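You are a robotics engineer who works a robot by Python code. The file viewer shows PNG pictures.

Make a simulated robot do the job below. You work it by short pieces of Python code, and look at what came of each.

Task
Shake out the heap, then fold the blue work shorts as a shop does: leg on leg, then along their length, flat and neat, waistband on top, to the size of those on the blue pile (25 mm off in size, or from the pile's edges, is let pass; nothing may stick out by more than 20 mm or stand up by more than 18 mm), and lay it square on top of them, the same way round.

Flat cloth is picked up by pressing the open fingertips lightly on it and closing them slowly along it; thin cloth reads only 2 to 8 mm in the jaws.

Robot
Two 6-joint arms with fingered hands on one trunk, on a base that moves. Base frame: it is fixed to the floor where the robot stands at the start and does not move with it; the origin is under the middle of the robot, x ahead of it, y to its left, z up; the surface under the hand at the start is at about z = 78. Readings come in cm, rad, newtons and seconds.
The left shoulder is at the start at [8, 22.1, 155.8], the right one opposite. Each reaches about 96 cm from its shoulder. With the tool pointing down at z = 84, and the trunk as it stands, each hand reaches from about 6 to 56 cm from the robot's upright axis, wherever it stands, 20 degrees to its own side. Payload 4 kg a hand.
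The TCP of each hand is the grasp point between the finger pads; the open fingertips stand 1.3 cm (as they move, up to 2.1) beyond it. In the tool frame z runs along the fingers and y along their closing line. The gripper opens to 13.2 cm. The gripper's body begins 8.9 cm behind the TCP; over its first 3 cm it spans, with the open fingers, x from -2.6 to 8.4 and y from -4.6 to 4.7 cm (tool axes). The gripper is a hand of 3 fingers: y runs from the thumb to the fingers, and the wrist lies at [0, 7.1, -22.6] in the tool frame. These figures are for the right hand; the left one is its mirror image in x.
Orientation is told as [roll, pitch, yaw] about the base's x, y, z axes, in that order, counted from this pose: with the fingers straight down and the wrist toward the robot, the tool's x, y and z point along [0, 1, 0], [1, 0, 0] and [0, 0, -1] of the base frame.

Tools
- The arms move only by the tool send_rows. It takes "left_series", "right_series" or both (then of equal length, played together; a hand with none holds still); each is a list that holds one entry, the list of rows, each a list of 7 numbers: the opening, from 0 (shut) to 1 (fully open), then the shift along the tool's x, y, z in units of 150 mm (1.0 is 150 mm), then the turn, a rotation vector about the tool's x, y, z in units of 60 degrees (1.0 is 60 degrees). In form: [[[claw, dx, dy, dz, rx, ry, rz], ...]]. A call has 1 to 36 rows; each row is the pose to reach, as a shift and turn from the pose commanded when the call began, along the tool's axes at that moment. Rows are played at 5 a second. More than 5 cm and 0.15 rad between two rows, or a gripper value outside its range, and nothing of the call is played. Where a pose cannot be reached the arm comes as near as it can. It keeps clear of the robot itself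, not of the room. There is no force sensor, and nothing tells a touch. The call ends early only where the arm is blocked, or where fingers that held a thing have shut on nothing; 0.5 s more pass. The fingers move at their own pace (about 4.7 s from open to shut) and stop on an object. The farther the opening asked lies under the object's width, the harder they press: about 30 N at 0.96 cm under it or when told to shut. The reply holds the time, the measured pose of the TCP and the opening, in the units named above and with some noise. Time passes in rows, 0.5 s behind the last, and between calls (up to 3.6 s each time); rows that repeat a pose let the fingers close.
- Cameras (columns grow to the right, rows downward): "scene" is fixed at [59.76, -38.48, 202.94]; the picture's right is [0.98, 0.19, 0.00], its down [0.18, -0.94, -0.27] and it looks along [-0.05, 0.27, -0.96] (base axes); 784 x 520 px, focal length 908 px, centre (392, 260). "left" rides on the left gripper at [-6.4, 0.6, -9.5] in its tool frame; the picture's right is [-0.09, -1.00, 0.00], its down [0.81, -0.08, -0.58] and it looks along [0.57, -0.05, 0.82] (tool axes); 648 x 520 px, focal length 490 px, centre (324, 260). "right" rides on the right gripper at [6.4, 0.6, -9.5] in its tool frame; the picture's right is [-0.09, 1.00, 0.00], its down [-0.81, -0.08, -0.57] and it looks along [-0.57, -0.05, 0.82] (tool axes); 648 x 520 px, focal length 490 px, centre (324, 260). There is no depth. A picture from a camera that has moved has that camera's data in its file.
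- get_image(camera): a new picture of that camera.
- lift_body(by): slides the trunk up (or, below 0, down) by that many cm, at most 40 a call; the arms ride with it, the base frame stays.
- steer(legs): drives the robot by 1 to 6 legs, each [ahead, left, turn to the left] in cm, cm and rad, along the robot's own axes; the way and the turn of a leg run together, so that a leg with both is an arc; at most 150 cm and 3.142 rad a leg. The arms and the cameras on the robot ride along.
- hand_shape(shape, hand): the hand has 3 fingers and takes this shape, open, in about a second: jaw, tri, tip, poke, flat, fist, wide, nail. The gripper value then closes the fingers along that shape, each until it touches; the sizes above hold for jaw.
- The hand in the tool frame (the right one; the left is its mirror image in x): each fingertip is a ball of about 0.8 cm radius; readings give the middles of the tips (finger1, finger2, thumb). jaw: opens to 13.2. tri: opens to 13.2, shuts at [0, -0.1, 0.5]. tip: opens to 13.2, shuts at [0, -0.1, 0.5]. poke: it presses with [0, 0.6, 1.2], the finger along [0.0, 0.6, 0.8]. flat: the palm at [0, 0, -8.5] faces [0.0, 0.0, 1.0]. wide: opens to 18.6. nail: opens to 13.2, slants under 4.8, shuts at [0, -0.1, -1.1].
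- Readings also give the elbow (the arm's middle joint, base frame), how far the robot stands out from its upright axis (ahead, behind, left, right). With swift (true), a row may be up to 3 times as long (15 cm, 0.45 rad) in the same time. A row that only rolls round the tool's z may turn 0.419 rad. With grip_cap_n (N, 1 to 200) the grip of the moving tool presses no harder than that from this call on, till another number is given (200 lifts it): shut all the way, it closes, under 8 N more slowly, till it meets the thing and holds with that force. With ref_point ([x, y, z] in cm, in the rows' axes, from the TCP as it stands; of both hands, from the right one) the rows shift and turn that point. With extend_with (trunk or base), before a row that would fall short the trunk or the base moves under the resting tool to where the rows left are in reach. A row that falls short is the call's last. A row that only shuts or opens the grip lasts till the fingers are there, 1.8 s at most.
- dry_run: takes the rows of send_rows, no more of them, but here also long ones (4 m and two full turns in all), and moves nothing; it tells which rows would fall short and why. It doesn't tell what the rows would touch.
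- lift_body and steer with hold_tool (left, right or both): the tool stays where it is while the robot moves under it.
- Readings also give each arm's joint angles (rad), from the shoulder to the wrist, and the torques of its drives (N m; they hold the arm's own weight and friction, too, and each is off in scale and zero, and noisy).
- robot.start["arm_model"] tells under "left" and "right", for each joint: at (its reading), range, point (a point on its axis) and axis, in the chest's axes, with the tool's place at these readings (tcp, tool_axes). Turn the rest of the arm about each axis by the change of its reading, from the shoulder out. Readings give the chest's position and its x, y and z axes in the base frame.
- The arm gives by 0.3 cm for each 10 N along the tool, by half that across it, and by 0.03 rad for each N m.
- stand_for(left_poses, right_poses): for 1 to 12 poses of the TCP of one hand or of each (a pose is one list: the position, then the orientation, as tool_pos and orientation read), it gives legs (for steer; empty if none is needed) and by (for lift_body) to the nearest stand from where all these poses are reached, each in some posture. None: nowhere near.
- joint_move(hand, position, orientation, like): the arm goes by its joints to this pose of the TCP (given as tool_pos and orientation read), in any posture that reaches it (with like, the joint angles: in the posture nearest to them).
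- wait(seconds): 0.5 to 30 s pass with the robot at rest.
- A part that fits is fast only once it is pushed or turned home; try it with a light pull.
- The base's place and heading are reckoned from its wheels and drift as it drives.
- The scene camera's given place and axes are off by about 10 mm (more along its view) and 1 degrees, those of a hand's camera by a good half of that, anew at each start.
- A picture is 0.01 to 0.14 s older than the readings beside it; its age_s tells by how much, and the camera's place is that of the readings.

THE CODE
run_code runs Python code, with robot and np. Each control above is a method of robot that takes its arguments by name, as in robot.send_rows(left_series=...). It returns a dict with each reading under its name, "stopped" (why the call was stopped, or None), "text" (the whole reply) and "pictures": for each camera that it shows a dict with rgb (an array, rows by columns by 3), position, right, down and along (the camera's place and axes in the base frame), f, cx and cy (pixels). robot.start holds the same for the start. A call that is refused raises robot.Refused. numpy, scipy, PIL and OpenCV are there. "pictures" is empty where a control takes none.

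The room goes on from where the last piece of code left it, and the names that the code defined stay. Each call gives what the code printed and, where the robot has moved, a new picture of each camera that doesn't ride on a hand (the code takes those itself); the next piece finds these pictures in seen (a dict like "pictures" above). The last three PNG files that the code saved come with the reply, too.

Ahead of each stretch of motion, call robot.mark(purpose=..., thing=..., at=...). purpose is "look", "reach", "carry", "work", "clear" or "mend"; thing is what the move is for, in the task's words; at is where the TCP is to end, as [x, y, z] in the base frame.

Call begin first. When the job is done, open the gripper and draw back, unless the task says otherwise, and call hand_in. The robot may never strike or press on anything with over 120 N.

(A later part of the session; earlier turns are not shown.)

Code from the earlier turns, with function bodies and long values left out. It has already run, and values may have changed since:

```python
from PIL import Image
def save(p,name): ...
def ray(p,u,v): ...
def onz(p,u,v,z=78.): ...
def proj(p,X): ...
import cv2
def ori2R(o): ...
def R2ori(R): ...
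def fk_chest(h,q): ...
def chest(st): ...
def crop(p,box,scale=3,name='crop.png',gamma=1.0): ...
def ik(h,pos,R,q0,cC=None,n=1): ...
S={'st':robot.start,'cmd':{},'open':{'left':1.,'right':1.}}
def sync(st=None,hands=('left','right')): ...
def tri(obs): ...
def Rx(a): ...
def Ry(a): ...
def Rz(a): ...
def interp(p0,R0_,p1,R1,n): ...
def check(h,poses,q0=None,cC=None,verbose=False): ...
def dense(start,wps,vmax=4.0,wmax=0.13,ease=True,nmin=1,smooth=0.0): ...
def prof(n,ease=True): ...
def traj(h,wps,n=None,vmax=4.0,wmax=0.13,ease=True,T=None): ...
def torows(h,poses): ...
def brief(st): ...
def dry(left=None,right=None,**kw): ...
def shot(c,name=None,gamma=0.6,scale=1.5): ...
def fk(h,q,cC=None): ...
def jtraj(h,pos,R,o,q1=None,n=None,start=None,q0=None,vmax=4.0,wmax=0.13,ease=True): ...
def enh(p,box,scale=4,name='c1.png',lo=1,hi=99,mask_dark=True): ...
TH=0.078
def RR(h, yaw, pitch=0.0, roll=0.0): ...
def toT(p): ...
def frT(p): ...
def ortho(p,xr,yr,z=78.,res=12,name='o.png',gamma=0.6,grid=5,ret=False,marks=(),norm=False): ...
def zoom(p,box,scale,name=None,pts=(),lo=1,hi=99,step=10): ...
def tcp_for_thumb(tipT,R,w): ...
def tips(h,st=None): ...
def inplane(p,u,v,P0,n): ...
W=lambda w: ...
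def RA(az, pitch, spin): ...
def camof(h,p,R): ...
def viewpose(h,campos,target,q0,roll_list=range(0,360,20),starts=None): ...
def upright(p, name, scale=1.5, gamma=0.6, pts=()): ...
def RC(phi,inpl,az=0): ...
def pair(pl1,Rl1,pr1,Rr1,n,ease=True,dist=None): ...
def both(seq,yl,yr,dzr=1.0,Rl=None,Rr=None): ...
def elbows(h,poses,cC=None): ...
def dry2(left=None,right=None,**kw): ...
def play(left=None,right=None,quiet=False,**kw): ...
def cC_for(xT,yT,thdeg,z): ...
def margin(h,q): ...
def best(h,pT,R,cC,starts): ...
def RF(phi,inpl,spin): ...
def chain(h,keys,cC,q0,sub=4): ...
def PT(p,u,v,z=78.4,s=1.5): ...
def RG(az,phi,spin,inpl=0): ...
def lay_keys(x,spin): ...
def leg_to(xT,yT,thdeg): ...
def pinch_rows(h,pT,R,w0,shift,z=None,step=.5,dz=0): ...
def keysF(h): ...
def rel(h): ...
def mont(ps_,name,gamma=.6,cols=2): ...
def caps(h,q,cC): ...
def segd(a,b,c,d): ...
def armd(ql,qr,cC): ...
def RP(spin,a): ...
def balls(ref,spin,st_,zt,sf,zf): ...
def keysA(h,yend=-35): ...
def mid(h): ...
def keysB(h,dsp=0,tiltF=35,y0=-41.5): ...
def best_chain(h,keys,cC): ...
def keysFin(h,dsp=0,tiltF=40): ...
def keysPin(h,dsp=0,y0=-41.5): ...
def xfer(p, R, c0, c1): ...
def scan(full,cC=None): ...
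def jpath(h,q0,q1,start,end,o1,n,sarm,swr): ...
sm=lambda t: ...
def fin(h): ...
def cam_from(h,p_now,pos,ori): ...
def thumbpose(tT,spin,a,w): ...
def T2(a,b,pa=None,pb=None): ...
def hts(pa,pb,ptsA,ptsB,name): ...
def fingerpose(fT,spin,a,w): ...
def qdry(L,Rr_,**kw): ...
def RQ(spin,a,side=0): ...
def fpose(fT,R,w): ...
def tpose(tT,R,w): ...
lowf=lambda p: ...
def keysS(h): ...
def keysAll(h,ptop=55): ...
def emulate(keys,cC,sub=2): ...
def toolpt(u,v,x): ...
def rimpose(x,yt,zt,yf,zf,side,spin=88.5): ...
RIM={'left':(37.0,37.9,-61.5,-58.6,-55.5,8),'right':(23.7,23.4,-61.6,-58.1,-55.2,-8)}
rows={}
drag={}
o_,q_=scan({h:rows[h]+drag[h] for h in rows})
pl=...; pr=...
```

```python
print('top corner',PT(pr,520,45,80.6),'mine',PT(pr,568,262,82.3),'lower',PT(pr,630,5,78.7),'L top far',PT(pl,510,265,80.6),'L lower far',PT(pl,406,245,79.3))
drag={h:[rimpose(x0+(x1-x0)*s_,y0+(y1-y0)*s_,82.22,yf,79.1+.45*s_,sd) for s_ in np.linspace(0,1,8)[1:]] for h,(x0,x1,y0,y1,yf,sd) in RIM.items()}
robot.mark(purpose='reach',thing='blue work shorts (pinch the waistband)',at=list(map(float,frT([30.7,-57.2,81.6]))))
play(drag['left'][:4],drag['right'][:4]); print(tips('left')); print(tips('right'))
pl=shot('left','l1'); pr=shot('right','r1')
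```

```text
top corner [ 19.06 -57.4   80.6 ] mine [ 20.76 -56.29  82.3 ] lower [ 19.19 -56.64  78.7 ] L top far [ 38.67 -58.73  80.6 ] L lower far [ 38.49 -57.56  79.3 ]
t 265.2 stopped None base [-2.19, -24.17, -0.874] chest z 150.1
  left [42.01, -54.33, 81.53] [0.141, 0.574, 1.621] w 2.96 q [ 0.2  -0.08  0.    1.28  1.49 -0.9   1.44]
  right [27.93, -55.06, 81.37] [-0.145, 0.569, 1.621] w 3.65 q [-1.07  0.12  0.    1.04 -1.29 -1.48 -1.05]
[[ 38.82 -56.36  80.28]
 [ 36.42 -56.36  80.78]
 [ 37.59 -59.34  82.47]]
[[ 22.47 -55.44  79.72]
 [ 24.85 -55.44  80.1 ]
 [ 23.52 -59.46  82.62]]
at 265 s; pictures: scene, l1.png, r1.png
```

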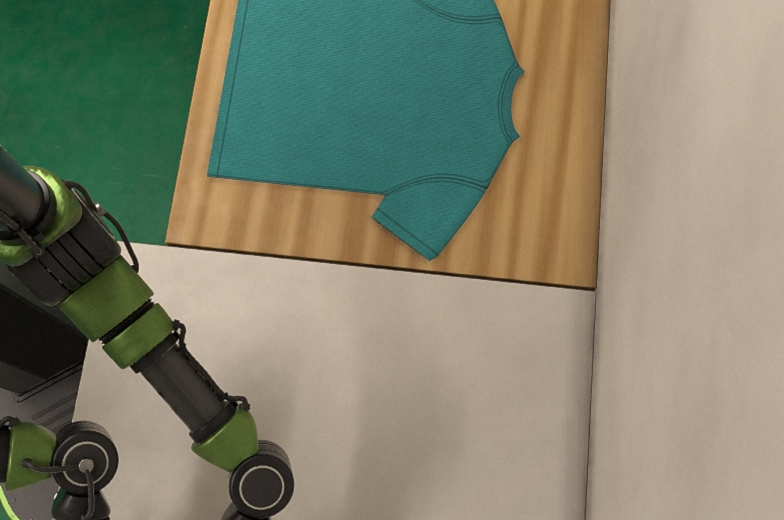

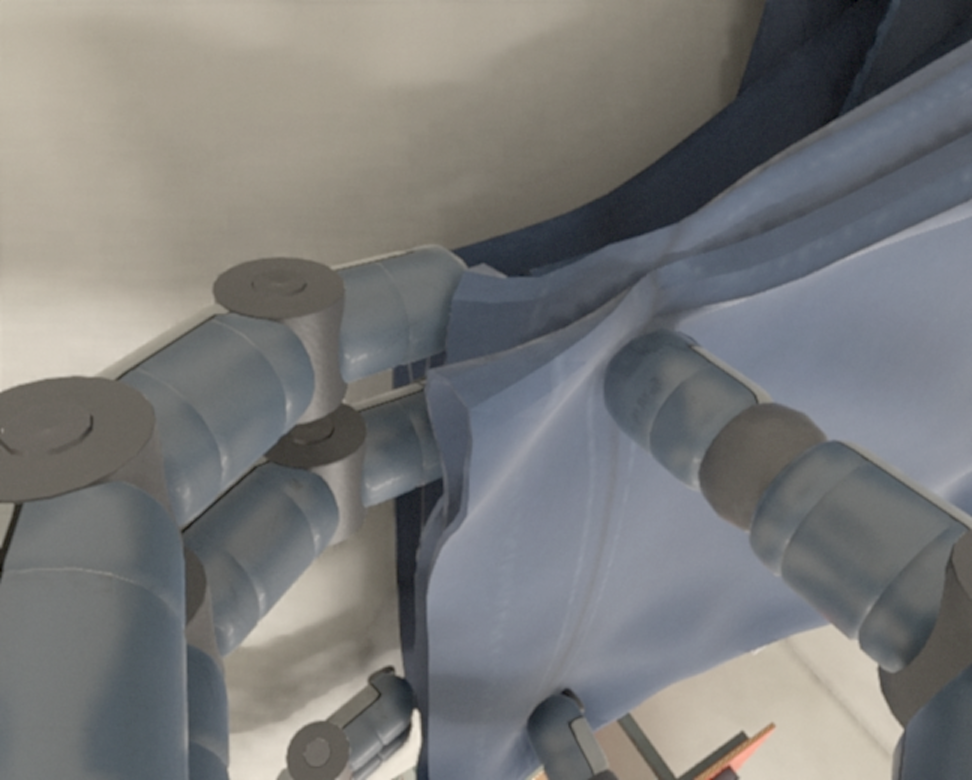

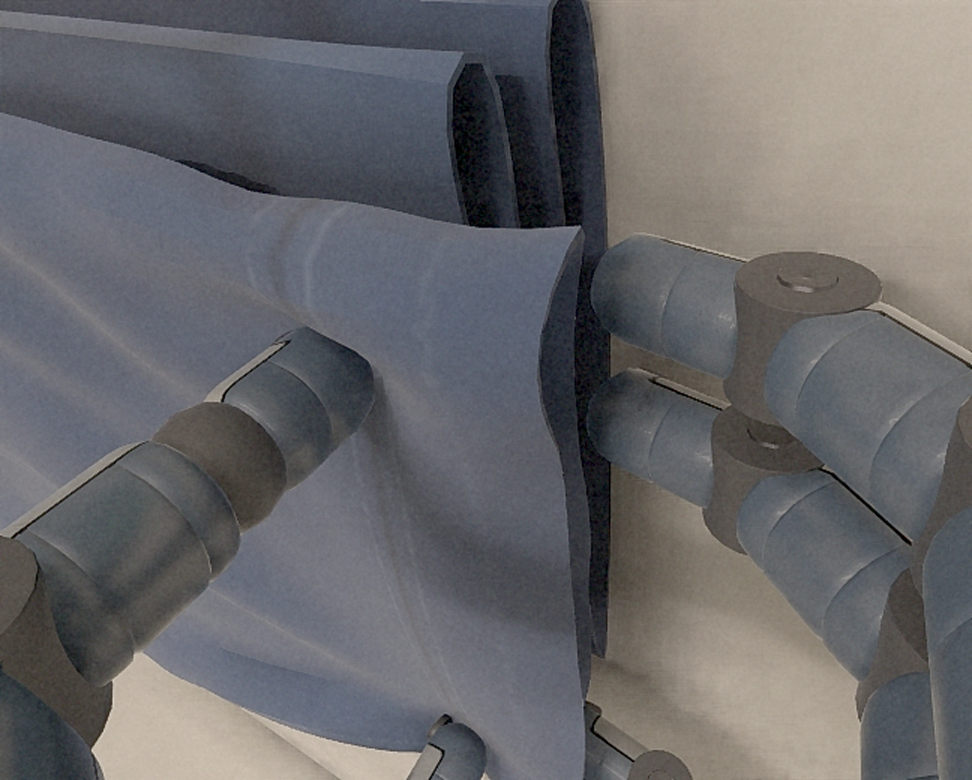

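```python
print('top corner',PT(pr,465,52,80.6),'mine',PT(pr,582,228,82.3))
L=[rimpose(37.6,-59.4,82.4,-55.0,79.5,8),rimpose(37.6,-59.4,82.4,-54.7,79.15,8),rimpose(37.7,-59.0,82.4,-54.7,79.15,8),rimpose(37.8,-58.6,82.4,-54.7,79.15,8)]
Rr_=[rimpose(23.5,-59.4,82.45,-55.0,79.3,-8),rimpose(23.5,-59.0,82.45,-54.8,79.15,-8),rimpose(23.45,-58.5,82.45,-54.7,79.15,-8),rimpose(23.4,-58.0,82.45,-54.6,79.15,-8)]
print([round(r_[2]*13.18,2) for r_ in L],[round(r_[2]*13.18,2) for r_ in Rr_])
if dry2(L,Rr_):
    play(L,Rr_); print(tips('left')); print(tips('right'))
    pl=shot('left','l1'); pr=shot('right','r1')
```

```text
top corner [ 19.04 -57.31  80.6 ] mine [ 20.03 -54.9   82.3 ]
[np.float64(3.57), np.float64(4.01), np.float64(3.69), np.float64(3.38)] [np.float64(3.71), np.float64(3.64), np.float64(3.33), np.float64(3.04)]
t 266.8 stopped None base [-2.19, -24.17, -0.874] chest z 150.09
  left [42.21, -53.14, 81.25] [0.141, 0.686, 1.627] w 3.54 q [ 0.26 -0.09  0.    1.22  1.65 -0.99  1.26]
  right [27.67, -53.88, 81.22] [-0.138, 0.757, 1.625] w 2.7 q [-1.17  0.23  0.    0.77 -1.41 -1.61 -0.88]
[[ 39.11 -54.75  79.16]
 [ 36.75 -54.55  79.32]
 [ 37.86 -58.54  82.65]]
[[ 22.3  -54.97  79.68]
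 [ 24.72 -54.84  79.92]
 [ 23.41 -57.48  82.44]]
at 267 s; pictures: scene, l1.png, r1.png
```

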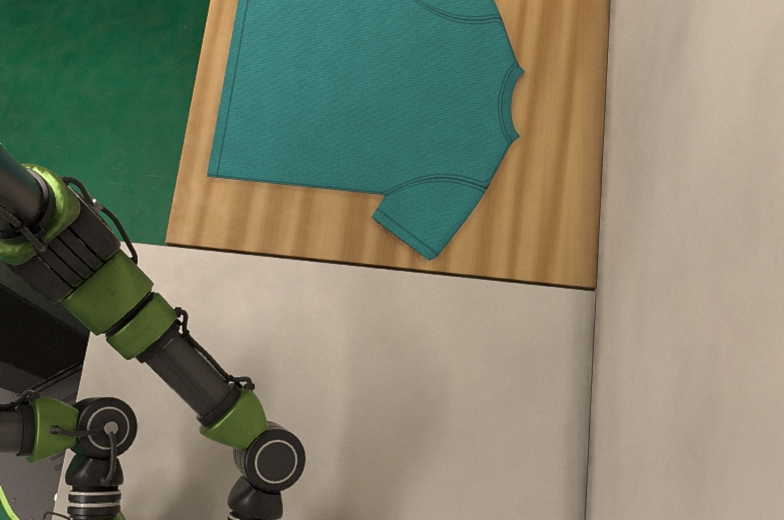

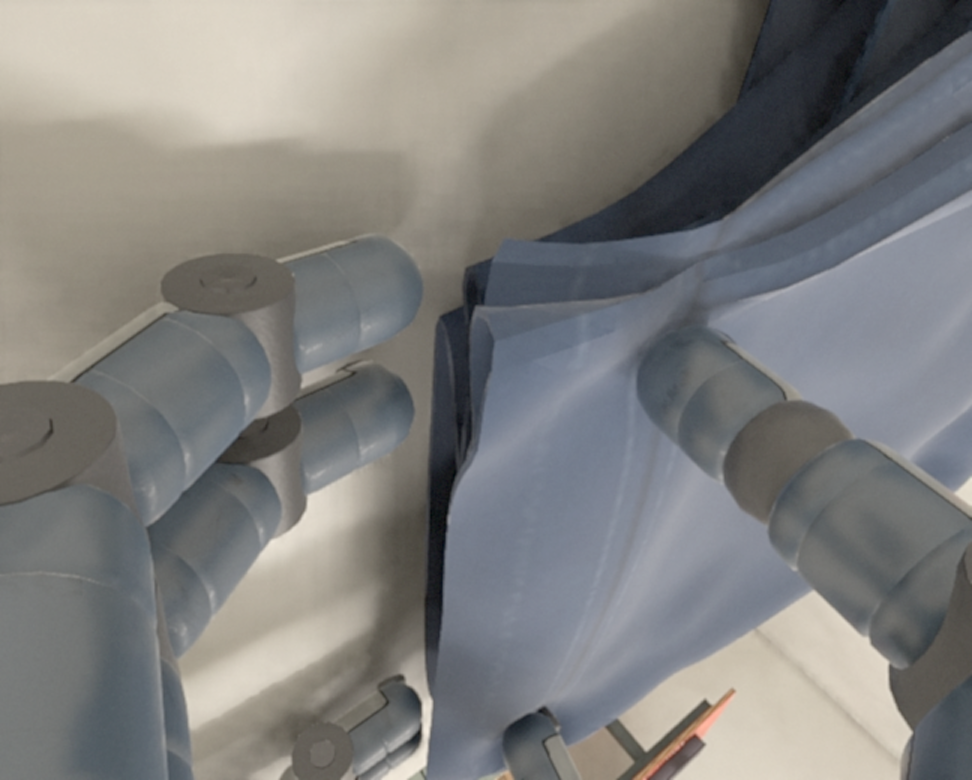

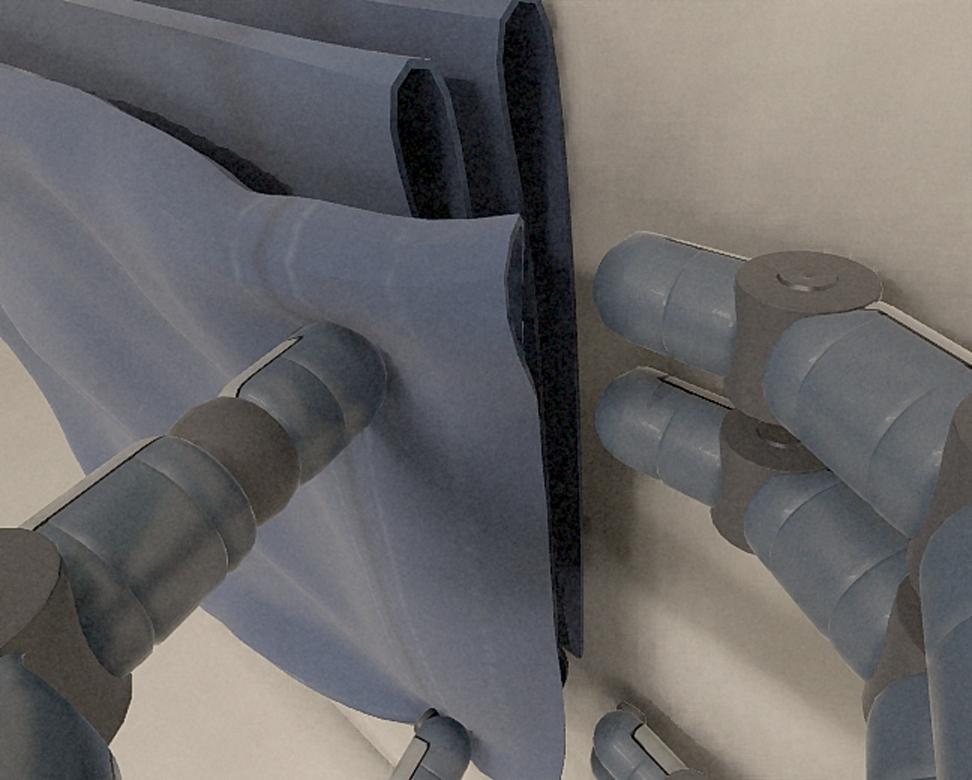

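```python
SD={'left':8,'right':-8}
def RH(h,a): return RQ(88.5,a,SD[h])
rows={}
for h,x,y,yl in (('left',37.9,-57.5,-55.8),('right',23.4,-57.0,-55.5)):
    R=RH(h,47); p=frT([x,y,82.0])
    rows[h]=[fpose([x,yl+.5,79.25],R,3.5),fpose([x,yl,79.35],R,3.5),fpose([x,yl-.3,79.8],R,3.1),(p,R,W(2.6)),(p,R,W(2.1)),(p,R,W(1.6)),(p,R,0.),(p,R,0.)]
if dry2(rows['left'],rows['right']):
    play(rows['left'],rows['right']); print(tips('left')); print(tips('right')); print(S['st']['left_fingertips'],S['st']['right_fingertips'])
    pl=shot('left','l1'); pr=shot('right','r1')
```

```text
t 269.6 stopped None base [-2.19, -24.16, -0.874] chest z 150.09
  left [42.29, -54.22, 82.13] [0.145, 0.824, 1.625] w 1.39 q [ 0.28 -0.06  0.    1.11  1.82 -1.08  1.1 ]
  right [27.85, -54.86, 82.14] [-0.145, 0.826, 1.621] w 1.26 q [-1.16  0.25  0.    0.72 -1.47 -1.64 -0.86]
[[ 39.09 -57.09  81.28]
 [ 36.76 -56.77  81.36]
 [ 37.91 -57.81  82.65]]
[[ 22.29 -56.67  81.3 ]
 [ 24.75 -56.51  81.54]
 [ 23.47 -57.46  82.79]]
[[-1.19, 0.82, 0.19], [1.16, 0.94, 0.29], [0.02, -0.69, -0.01]] [[1.26, 0.73, 0.27], [-1.22, 0.7, 0.3], [0.0, -0.88, 0.0]]
at 270 s; pictures: scene, l1.png, r1.png
```

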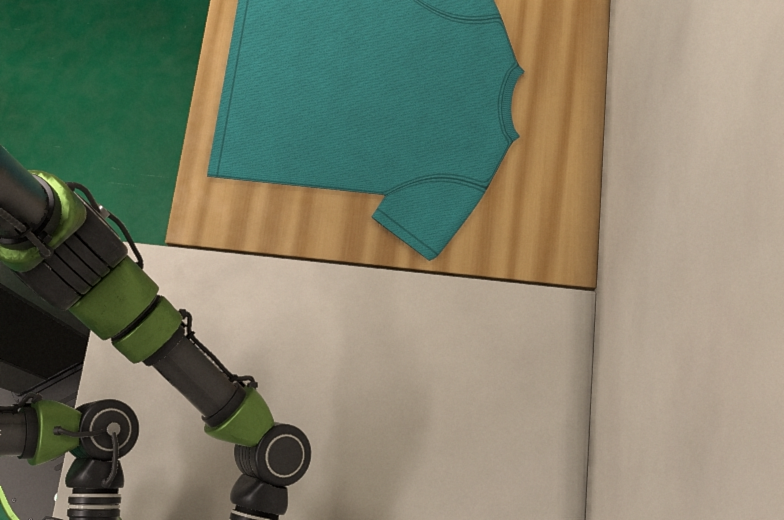

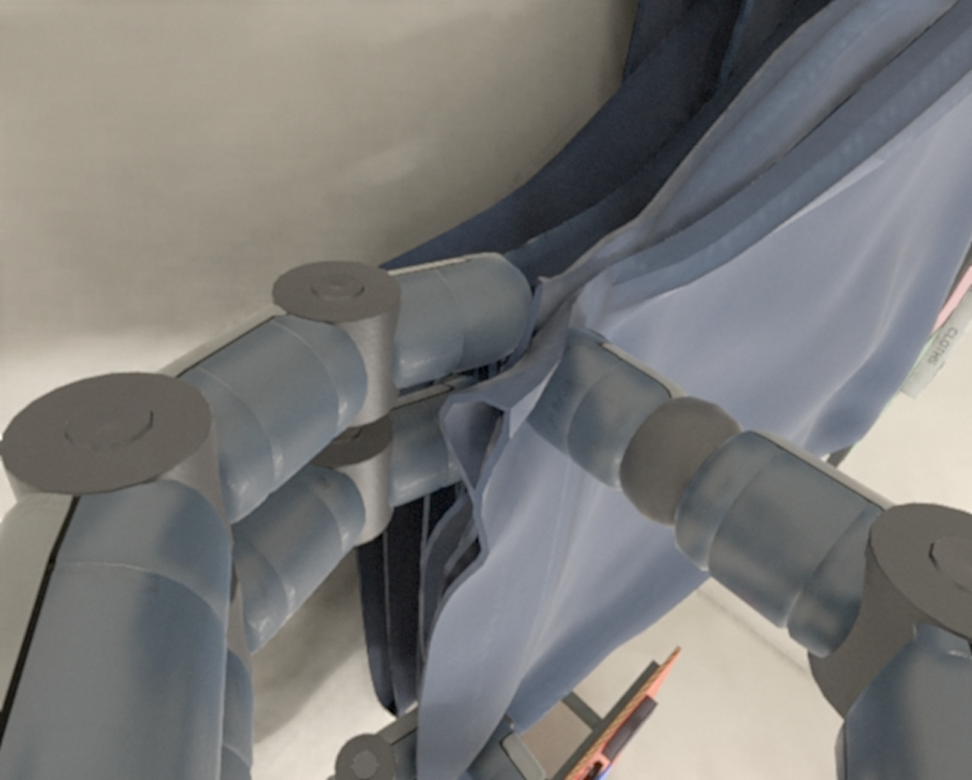

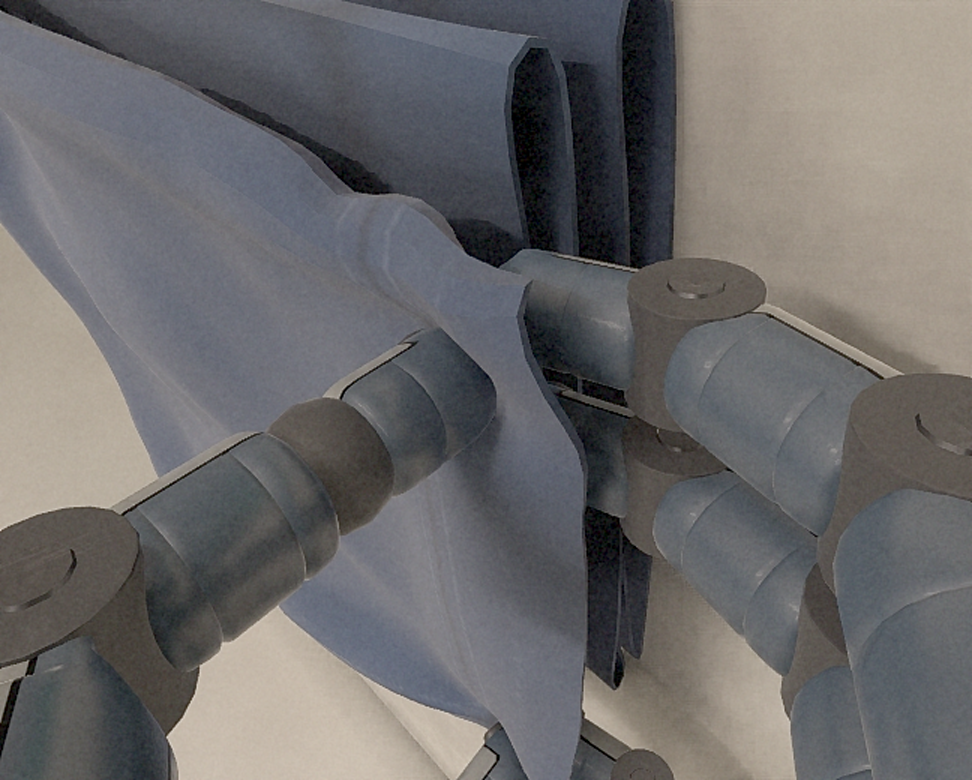

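```python
L=traj('left',[(frT([38.0,-53.3,83.0]),RH('left',47),0.)],n=5); Rr_=traj('right',[(frT([23.5,-52.8,83.0]),RH('right',47),0.)],n=5)
if dry2(L,Rr_):
    play(L,Rr_); print(S['st']['left_fingertips'],S['st']['right_fingertips'])
    pl=shot('left','l1'); pr=shot('right','r1')
```

```text
t 271.0 stopped None base [-2.2, -24.16, -0.874] chest z 150.09
  left [42.0, -50.13, 83.0] [0.145, 0.822, 1.625] w 1.15 q [ 0.4  -0.14  0.    1.23  1.74 -1.18  1.16]
  right [27.54, -50.75, 83.01] [-0.141, 0.824, 1.623] w 1.07 q [-1.26  0.26  0.    0.74 -1.42 -1.73 -0.88]
[[-1.19, 0.82, 0.19], [1.16, 0.94, 0.29], [0.02, -0.69, -0.01]] [[1.24, 0.58, 0.33], [-1.22, 0.7, 0.3], [-0.06, -0.78, 0.0]]
at 271 s; pictures: scene, l1.png, r1.png
```

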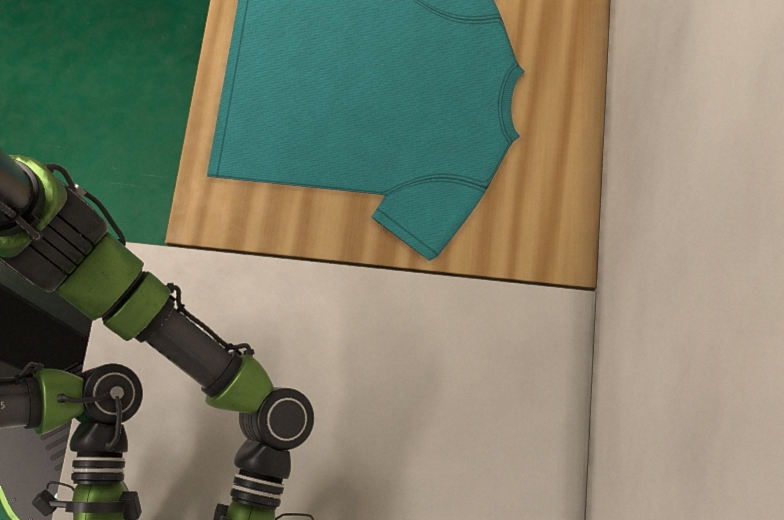

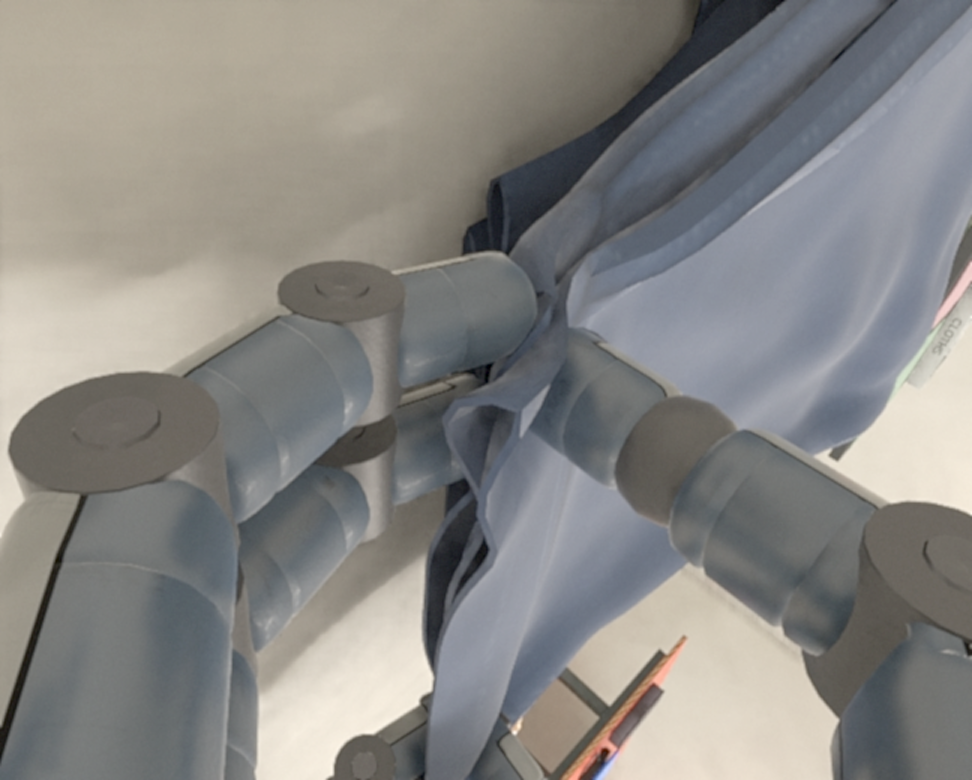

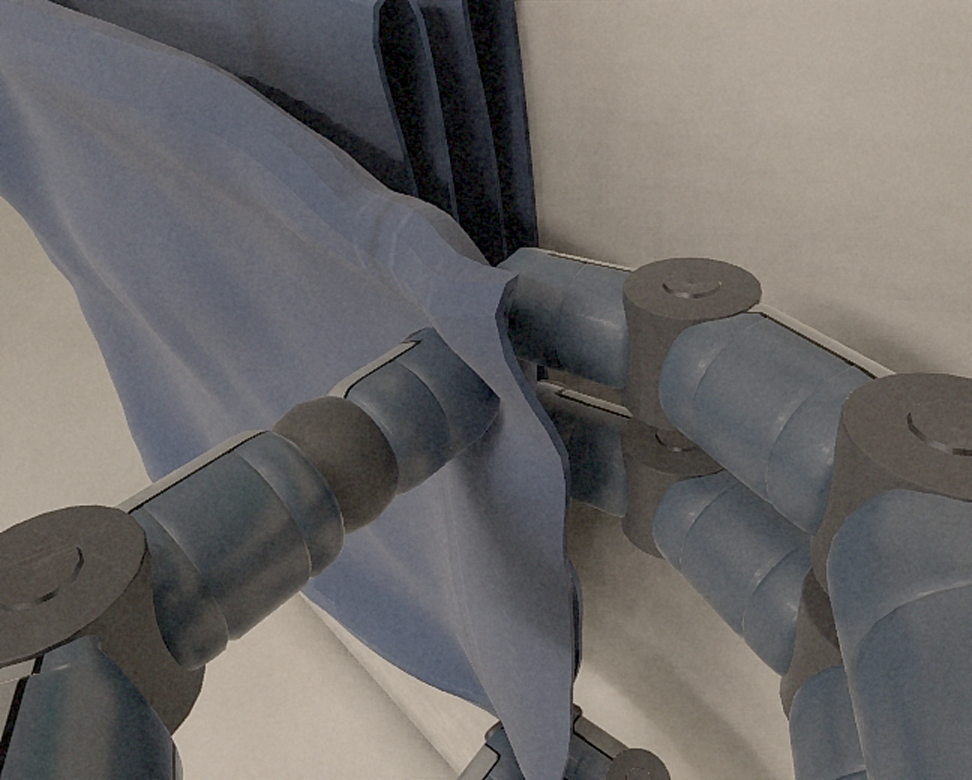

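```python
R=RH('left',45); p=frT([38.0,-53.2,82.8])
L=[(p,R,W(1.8)),(p+[0,0,-.2],R,W(2.4)),(p+[0,0,-.4],R,W(3.0)),fpose([38.0,-51.2,79.9],R,3.6),fpose([37.9,-51.1,79.3],R,4.2),fpose([37.8,-51.6,79.15],RH('left',44),4.7),fpose([37.7,-52.8,79.15],RH('left',44),5.0),fpose([37.6,-54.2,79.15],RH('left',44),5.0),fpose([37.6,-55.3,79.15],RH('left',44),5.0)]
Rh=[(*S['cmd']['right'],0.)]*len(L)
if dry2(L,Rh):
    play(L,Rh); print(tips('left'))
    pl=shot('left','l1'); pr=shot('right','r1')
```

```text
t 273.4 stopped None base [-2.2, -24.16, -0.874] chest z 150.09
  left [41.91, -54.1, 81.83] [0.143, 0.771, 1.623] w 4.93 q [ 0.26 -0.08  0.    1.16  1.77 -1.03  1.16]
  right [27.53, -50.74, 83.02] [-0.141, 0.824, 1.623] w 1.07 q [-1.26  0.26  0.    0.74 -1.41 -1.73 -0.88]
[[ 38.65 -55.31  79.03]
 [ 36.32 -55.11  79.33]
 [ 37.42 -59.92  83.95]]
at 273 s; pictures: scene, l1.png, r1.png
```

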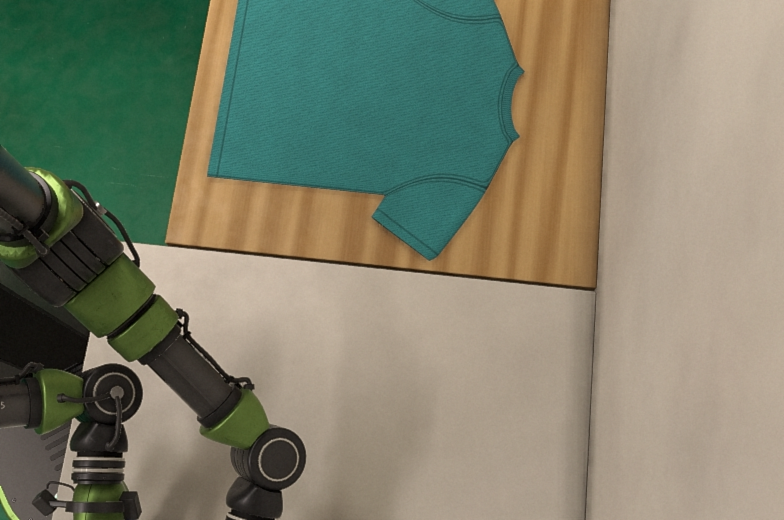

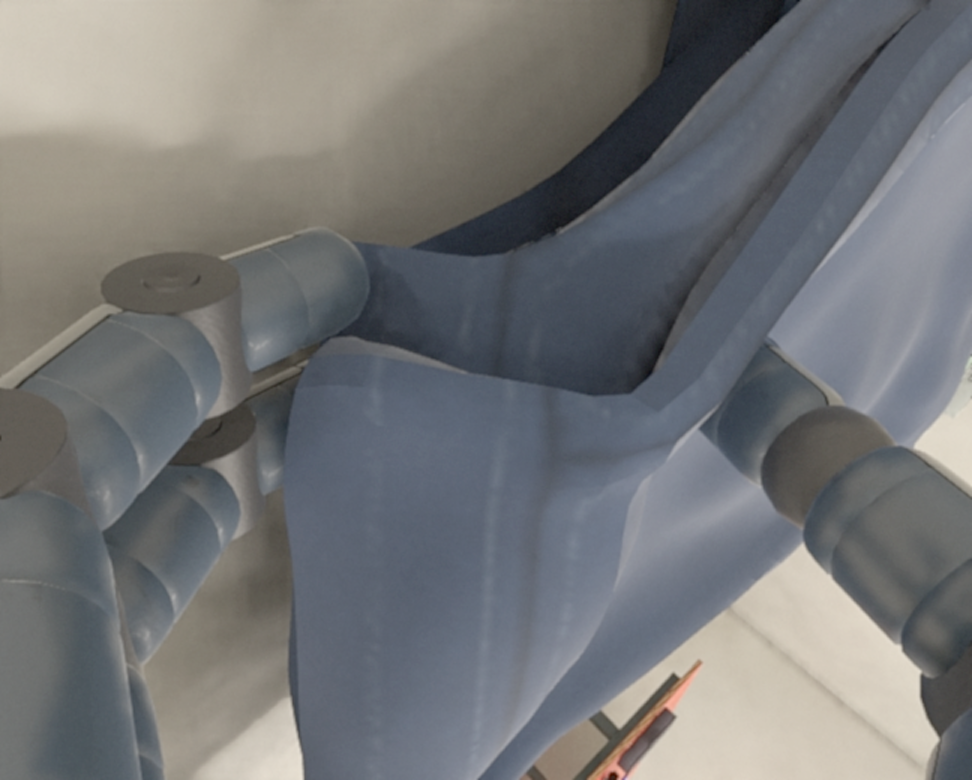

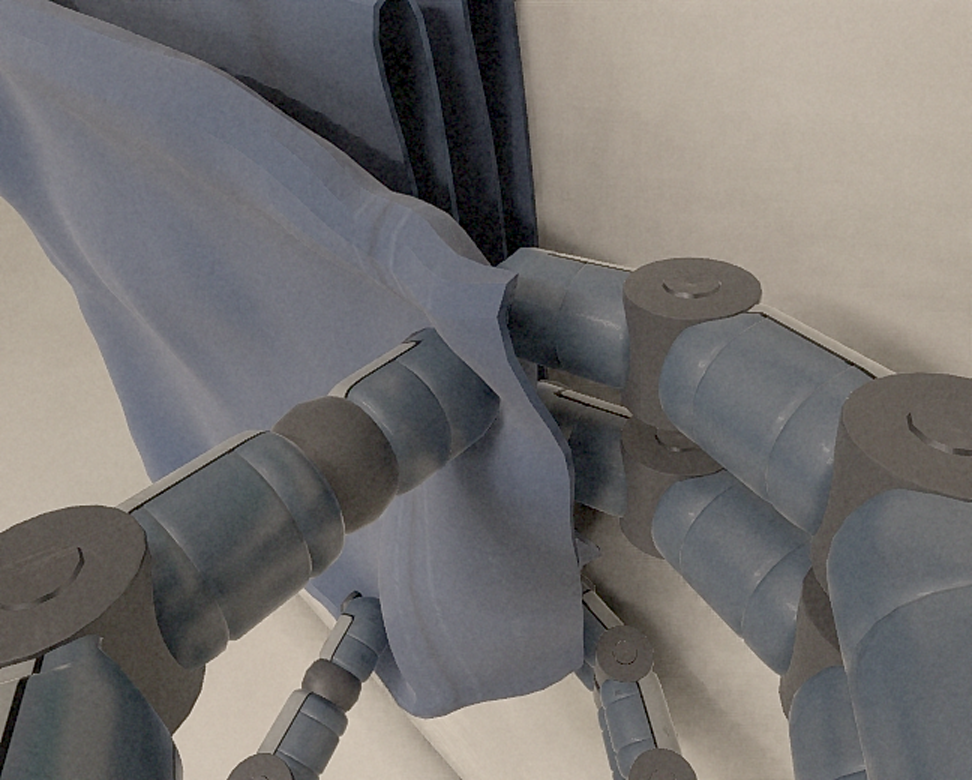

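```python
L=[rimpose(37.6,-59.9+.5*s_,83.95,-55.3+5.0*s_,79.15-.15*s_,8) for s_ in np.linspace(0,1,8)[1:]]
Rh=[(*S['cmd']['right'],0.)]*len(L)
if dry2(L,Rh):
    play(L,Rh); print(tips('left'))
    pl=shot('left','l1'); pr=shot('right','r1')
```

```text
t 275.4 stopped None base [-2.2, -24.16, -0.874] chest z 150.09
  left [41.91, -51.45, 81.95] [0.138, 0.494, 1.621] w 8.72 q [ 0.23 -0.14  0.    1.4   1.33 -0.93  1.58]
  right [27.53, -50.76, 83.01] [-0.141, 0.824, 1.623] w 1.07 q [-1.26  0.26  0.    0.74 -1.41 -1.73 -0.88]
[[ 39.07 -50.62  78.95]
 [ 36.69 -50.16  79.26]
 [ 37.54 -59.34  84.1 ]]
at 275 s; pictures: scene, l1.png, r1.png
```

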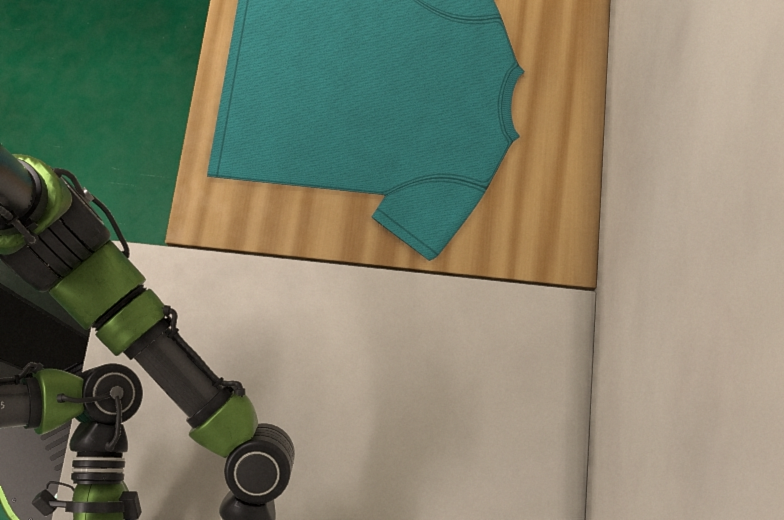

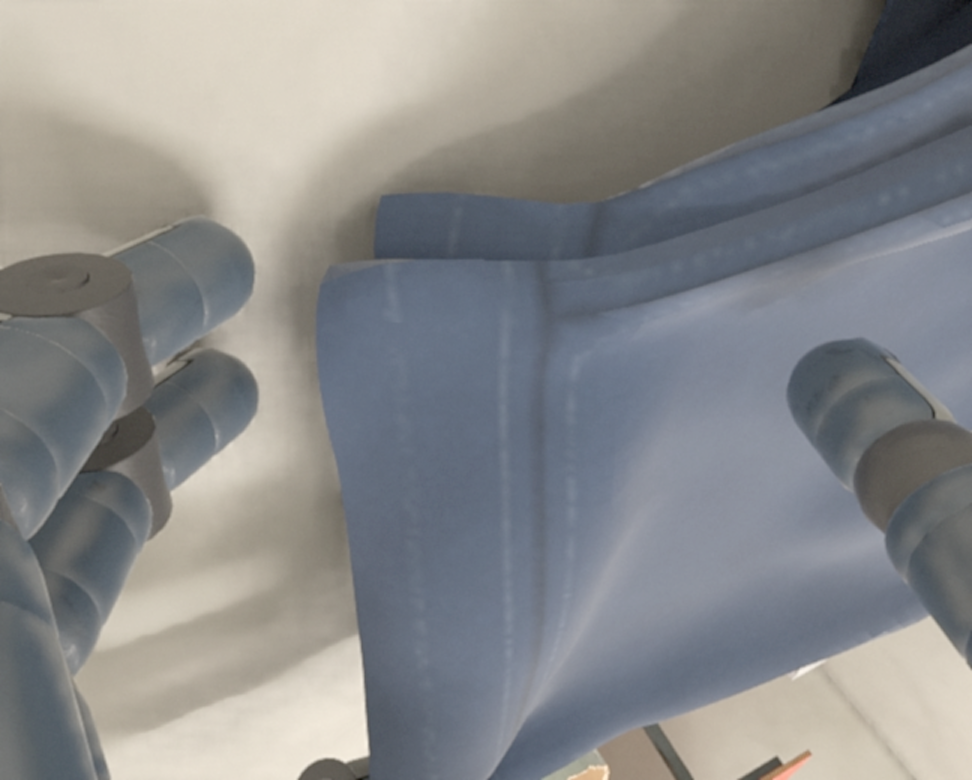

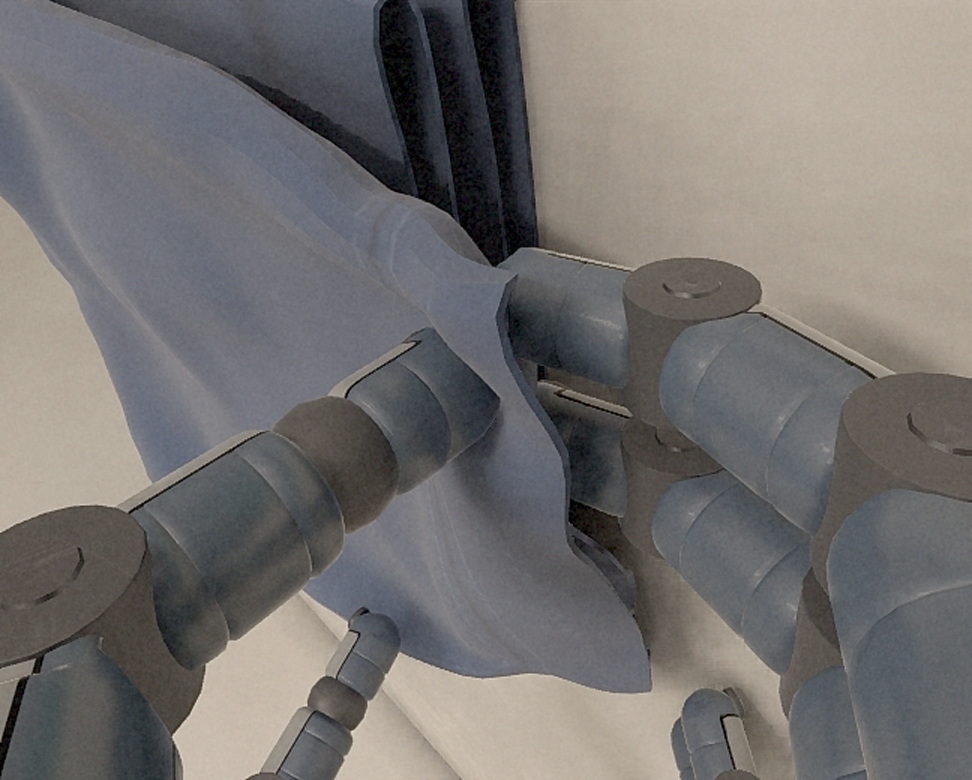

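```python
Rr_=traj('right',[(frT([23.3,-52.8,85.3]),RH('right',47),0.)],n=8)
RLs=RQ(92,40,18)
L=traj('left',[fpose([35,-49.6,79.6],RQ(90,34,13),8.2),fpose([31,-49.6,79.25],RLs,7.6)],n=8)
o_,q_=scan({'left':L,'right':Rr_}); print(np.round(o_[:,0],1))
if dry2(L,Rr_):
    play(L,Rr_); print(tips('left'))
    pl=shot('left','l1'); pr=shot('right','r1')
```

```text
[4.1 3.9 3.5 3.  2.4 1.8 1.3 1.1]
t 277.7 stopped None base [-2.2, -24.16, -0.874] chest z 150.09
  left [35.29, -50.15, 82.59] [0.316, 0.7, 1.682] w 7.62 q [ 0.27 -0.23  0.    1.36  1.65 -1.08  1.38]
  right [27.31, -50.74, 85.33] [-0.141, 0.822, 1.623] w 1.06 q [-1.26  0.19  0.    0.92 -1.43 -1.75 -1.  ]
[[ 32.09 -49.87  79.08]
 [ 29.83 -49.38  79.46]
 [ 31.28 -56.6   85.32]]
at 278 s; pictures: scene, l1.png, r1.png
```

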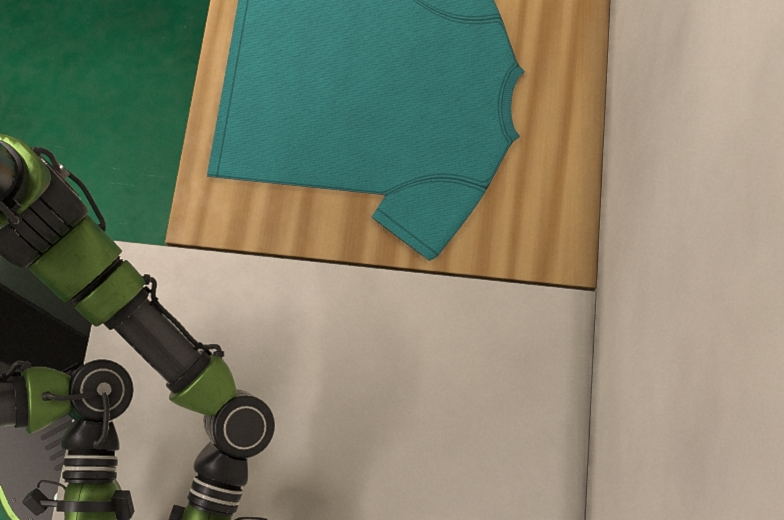

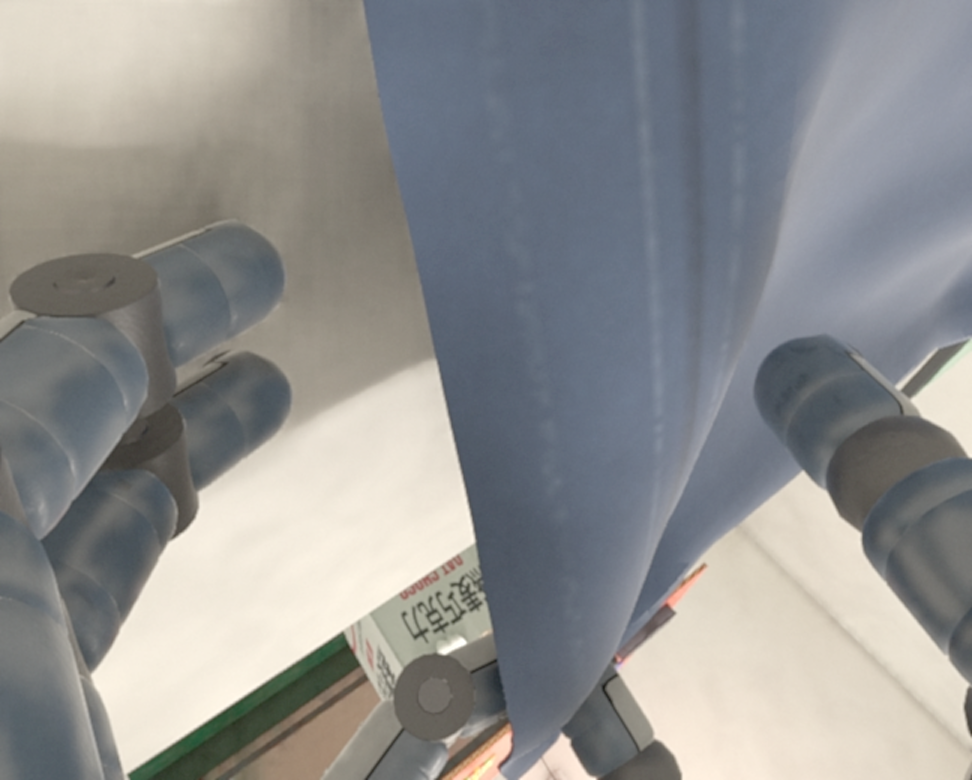

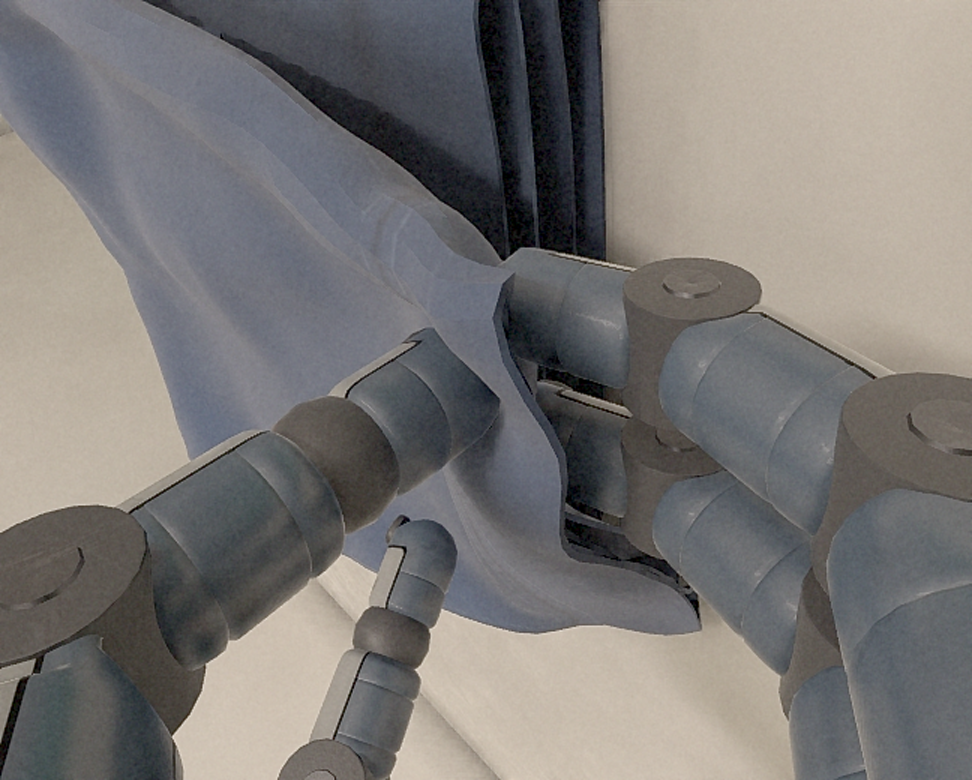

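```python
im=(np.clip(cv2.resize(pl['rgb'],None,fx=1.5,fy=1.5)/255.,0,1)**.6*255).astype(np.uint8).copy()
for x in (32.1,29.8):
    for y in (-49.87,-52,-54,-55.6):
        z=79.08 if x>31 else 79.46
        c=frT([x,y,z]); uv=proj(pl,c)*1.5; r_=.8*490*1.5/np.dot(c-np.array(pl['position']),pl['along'])
        cv2.circle(im,(int(uv[0]),int(uv[1])),int(r_),(255,0,0),1)
Image.fromarray(im).save('z1.png'); print(toT(pl['position']))
zoom(pr,(340,300,500,440),6,'z2.png')
```

```text
[ 40.19 -47.43  87.62]
at 278 s; pictures: z1.png, z2.png
```

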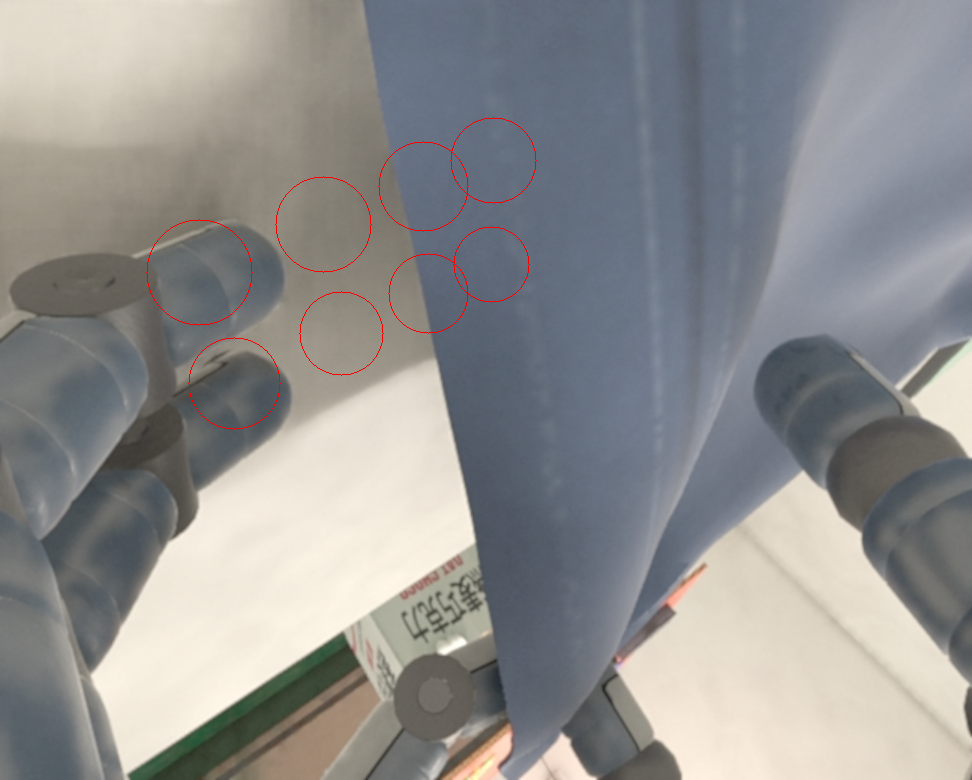

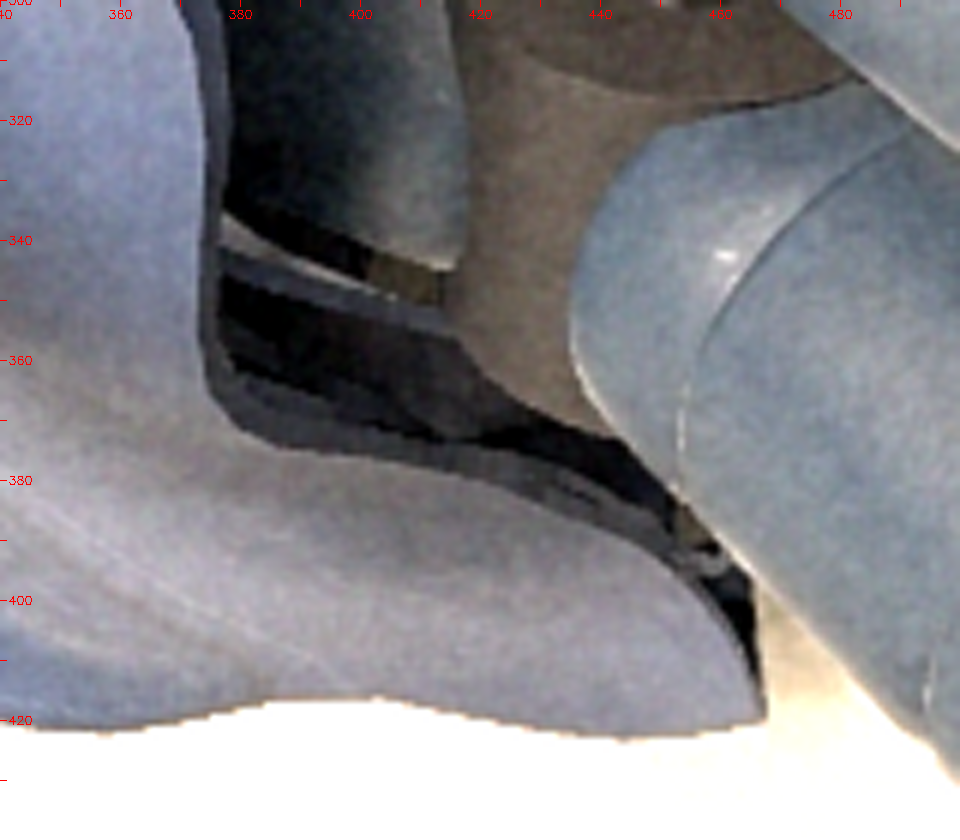

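```python
def ony(p,u,v,y):
    o,d=ray(p,u,v); o=toT(o); d=Rz(-TH)@d; return np.round(o+d*(y-o[1])/d[1],1)
for nm,(u,v) in (('L4 a',(378,343)),('L4 b',(415,354)),('L4 c',(455,392)),('L1 a',(380,370)),('L1 b',(425,380)),('L1 c',(455,398)),('L1 end',(467,419))):
    print(nm,[ony(pr,u,v,y).tolist() for y in (-51.8,-52.5,-53.2,-54)])
```

```text
L4 a [[26.5, -51.8, 84.8], [27.7, -52.5, 84.1], [29.0, -53.2, 83.4], [30.5, -54.0, 82.6]]
L4 b [[28.6, -51.8, 83.2], [30.1, -52.5, 82.3], [31.6, -53.2, 81.4], [33.4, -54.0, 80.4]]
L4 c [[33.8, -51.8, 80.5], [36.0, -52.5, 79.3], [38.1, -53.2, 78.1], [40.6, -54.0, 76.7]]
L1 a [[27.7, -51.8, 84.8], [29.1, -52.5, 84.1], [30.6, -53.2, 83.4], [32.2, -54.0, 82.6]]
L1 b [[30.6, -51.8, 82.6], [32.4, -52.5, 81.6], [34.2, -53.2, 80.7], [36.2, -54.0, 79.6]]
L1 c [[34.3, -51.8, 80.5], [36.5, -52.5, 79.2], [38.8, -53.2, 78.0], [41.3, -54.0, 76.6]]
L1 end [[37.7, -51.8, 79.1], [40.4, -52.5, 77.7], [43.0, -53.2, 76.3], [46.0, -54.0, 74.7]]
at 278 s; pictures: none, as the robot has not moved
```

```python
L=[fpose([30.9,-50.6,79.2],RLs,7.6),fpose([30.8,-52.2,79.2],RLs,7.6),fpose([30.8,-53.8,79.2],RLs,7.6),fpose([30.8,-55.0,79.35],RLs,7.6),fpose([31,-55.5,80.1],RLs,7.4),fpose([31.6,-55.8,80.9],RQ(91.6,41,17),7.0),
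   fpose([32.8,-55.9,81.2],RQ(91,42,15),6.6),fpose([34.2,-56,81.3],RQ(90.3,43,13),6.2),fpose([35.6,-56,81.4],RQ(89.6,44,11),5.8),fpose([36.8,-56,81.4],RQ(89,45,9),5.4),fpose([37.5,-56,81.4],RH('left',45),5.0)]
Rh=traj('right',[(S['cmd']['right'][0],S['cmd']['right'][1],0.),(frT([23.3,-52.6,83.3]),RH('right',47),0.)],n=11,T=[6,5],ease=False)
o_,q_=scan({'left':L,'right':Rh}); print(np.round(o_[:,0],1))
if dry2(L,Rh):
    play(L,Rh); print(tips('left'))
    pl=shot('left','l1'); pr=shot('right','r1')
```

```text
[0.8 0.4 0.2 0.1 0.4 0.7 1.2 1.8 2.3 2.8 3.1]
t 280.5 stopped None base [-2.2, -24.16, -0.874] chest z 150.09
  left [41.94, -54.83, 84.1] [0.143, 0.789, 1.621] w 5.02 q [ 0.25 -0.1   0.    1.25  1.75 -1.02  1.22]
  right [27.34, -50.57, 83.32] [-0.143, 0.824, 1.623] w 1.06 q [-1.26  0.24  0.    0.77 -1.41 -1.74 -0.9 ]
[[ 38.75 -56.11  81.25]
 [ 36.33 -55.77  81.5 ]
 [ 37.4  -60.55  86.22]]
at 281 s; pictures: scene, l1.png, r1.png
```

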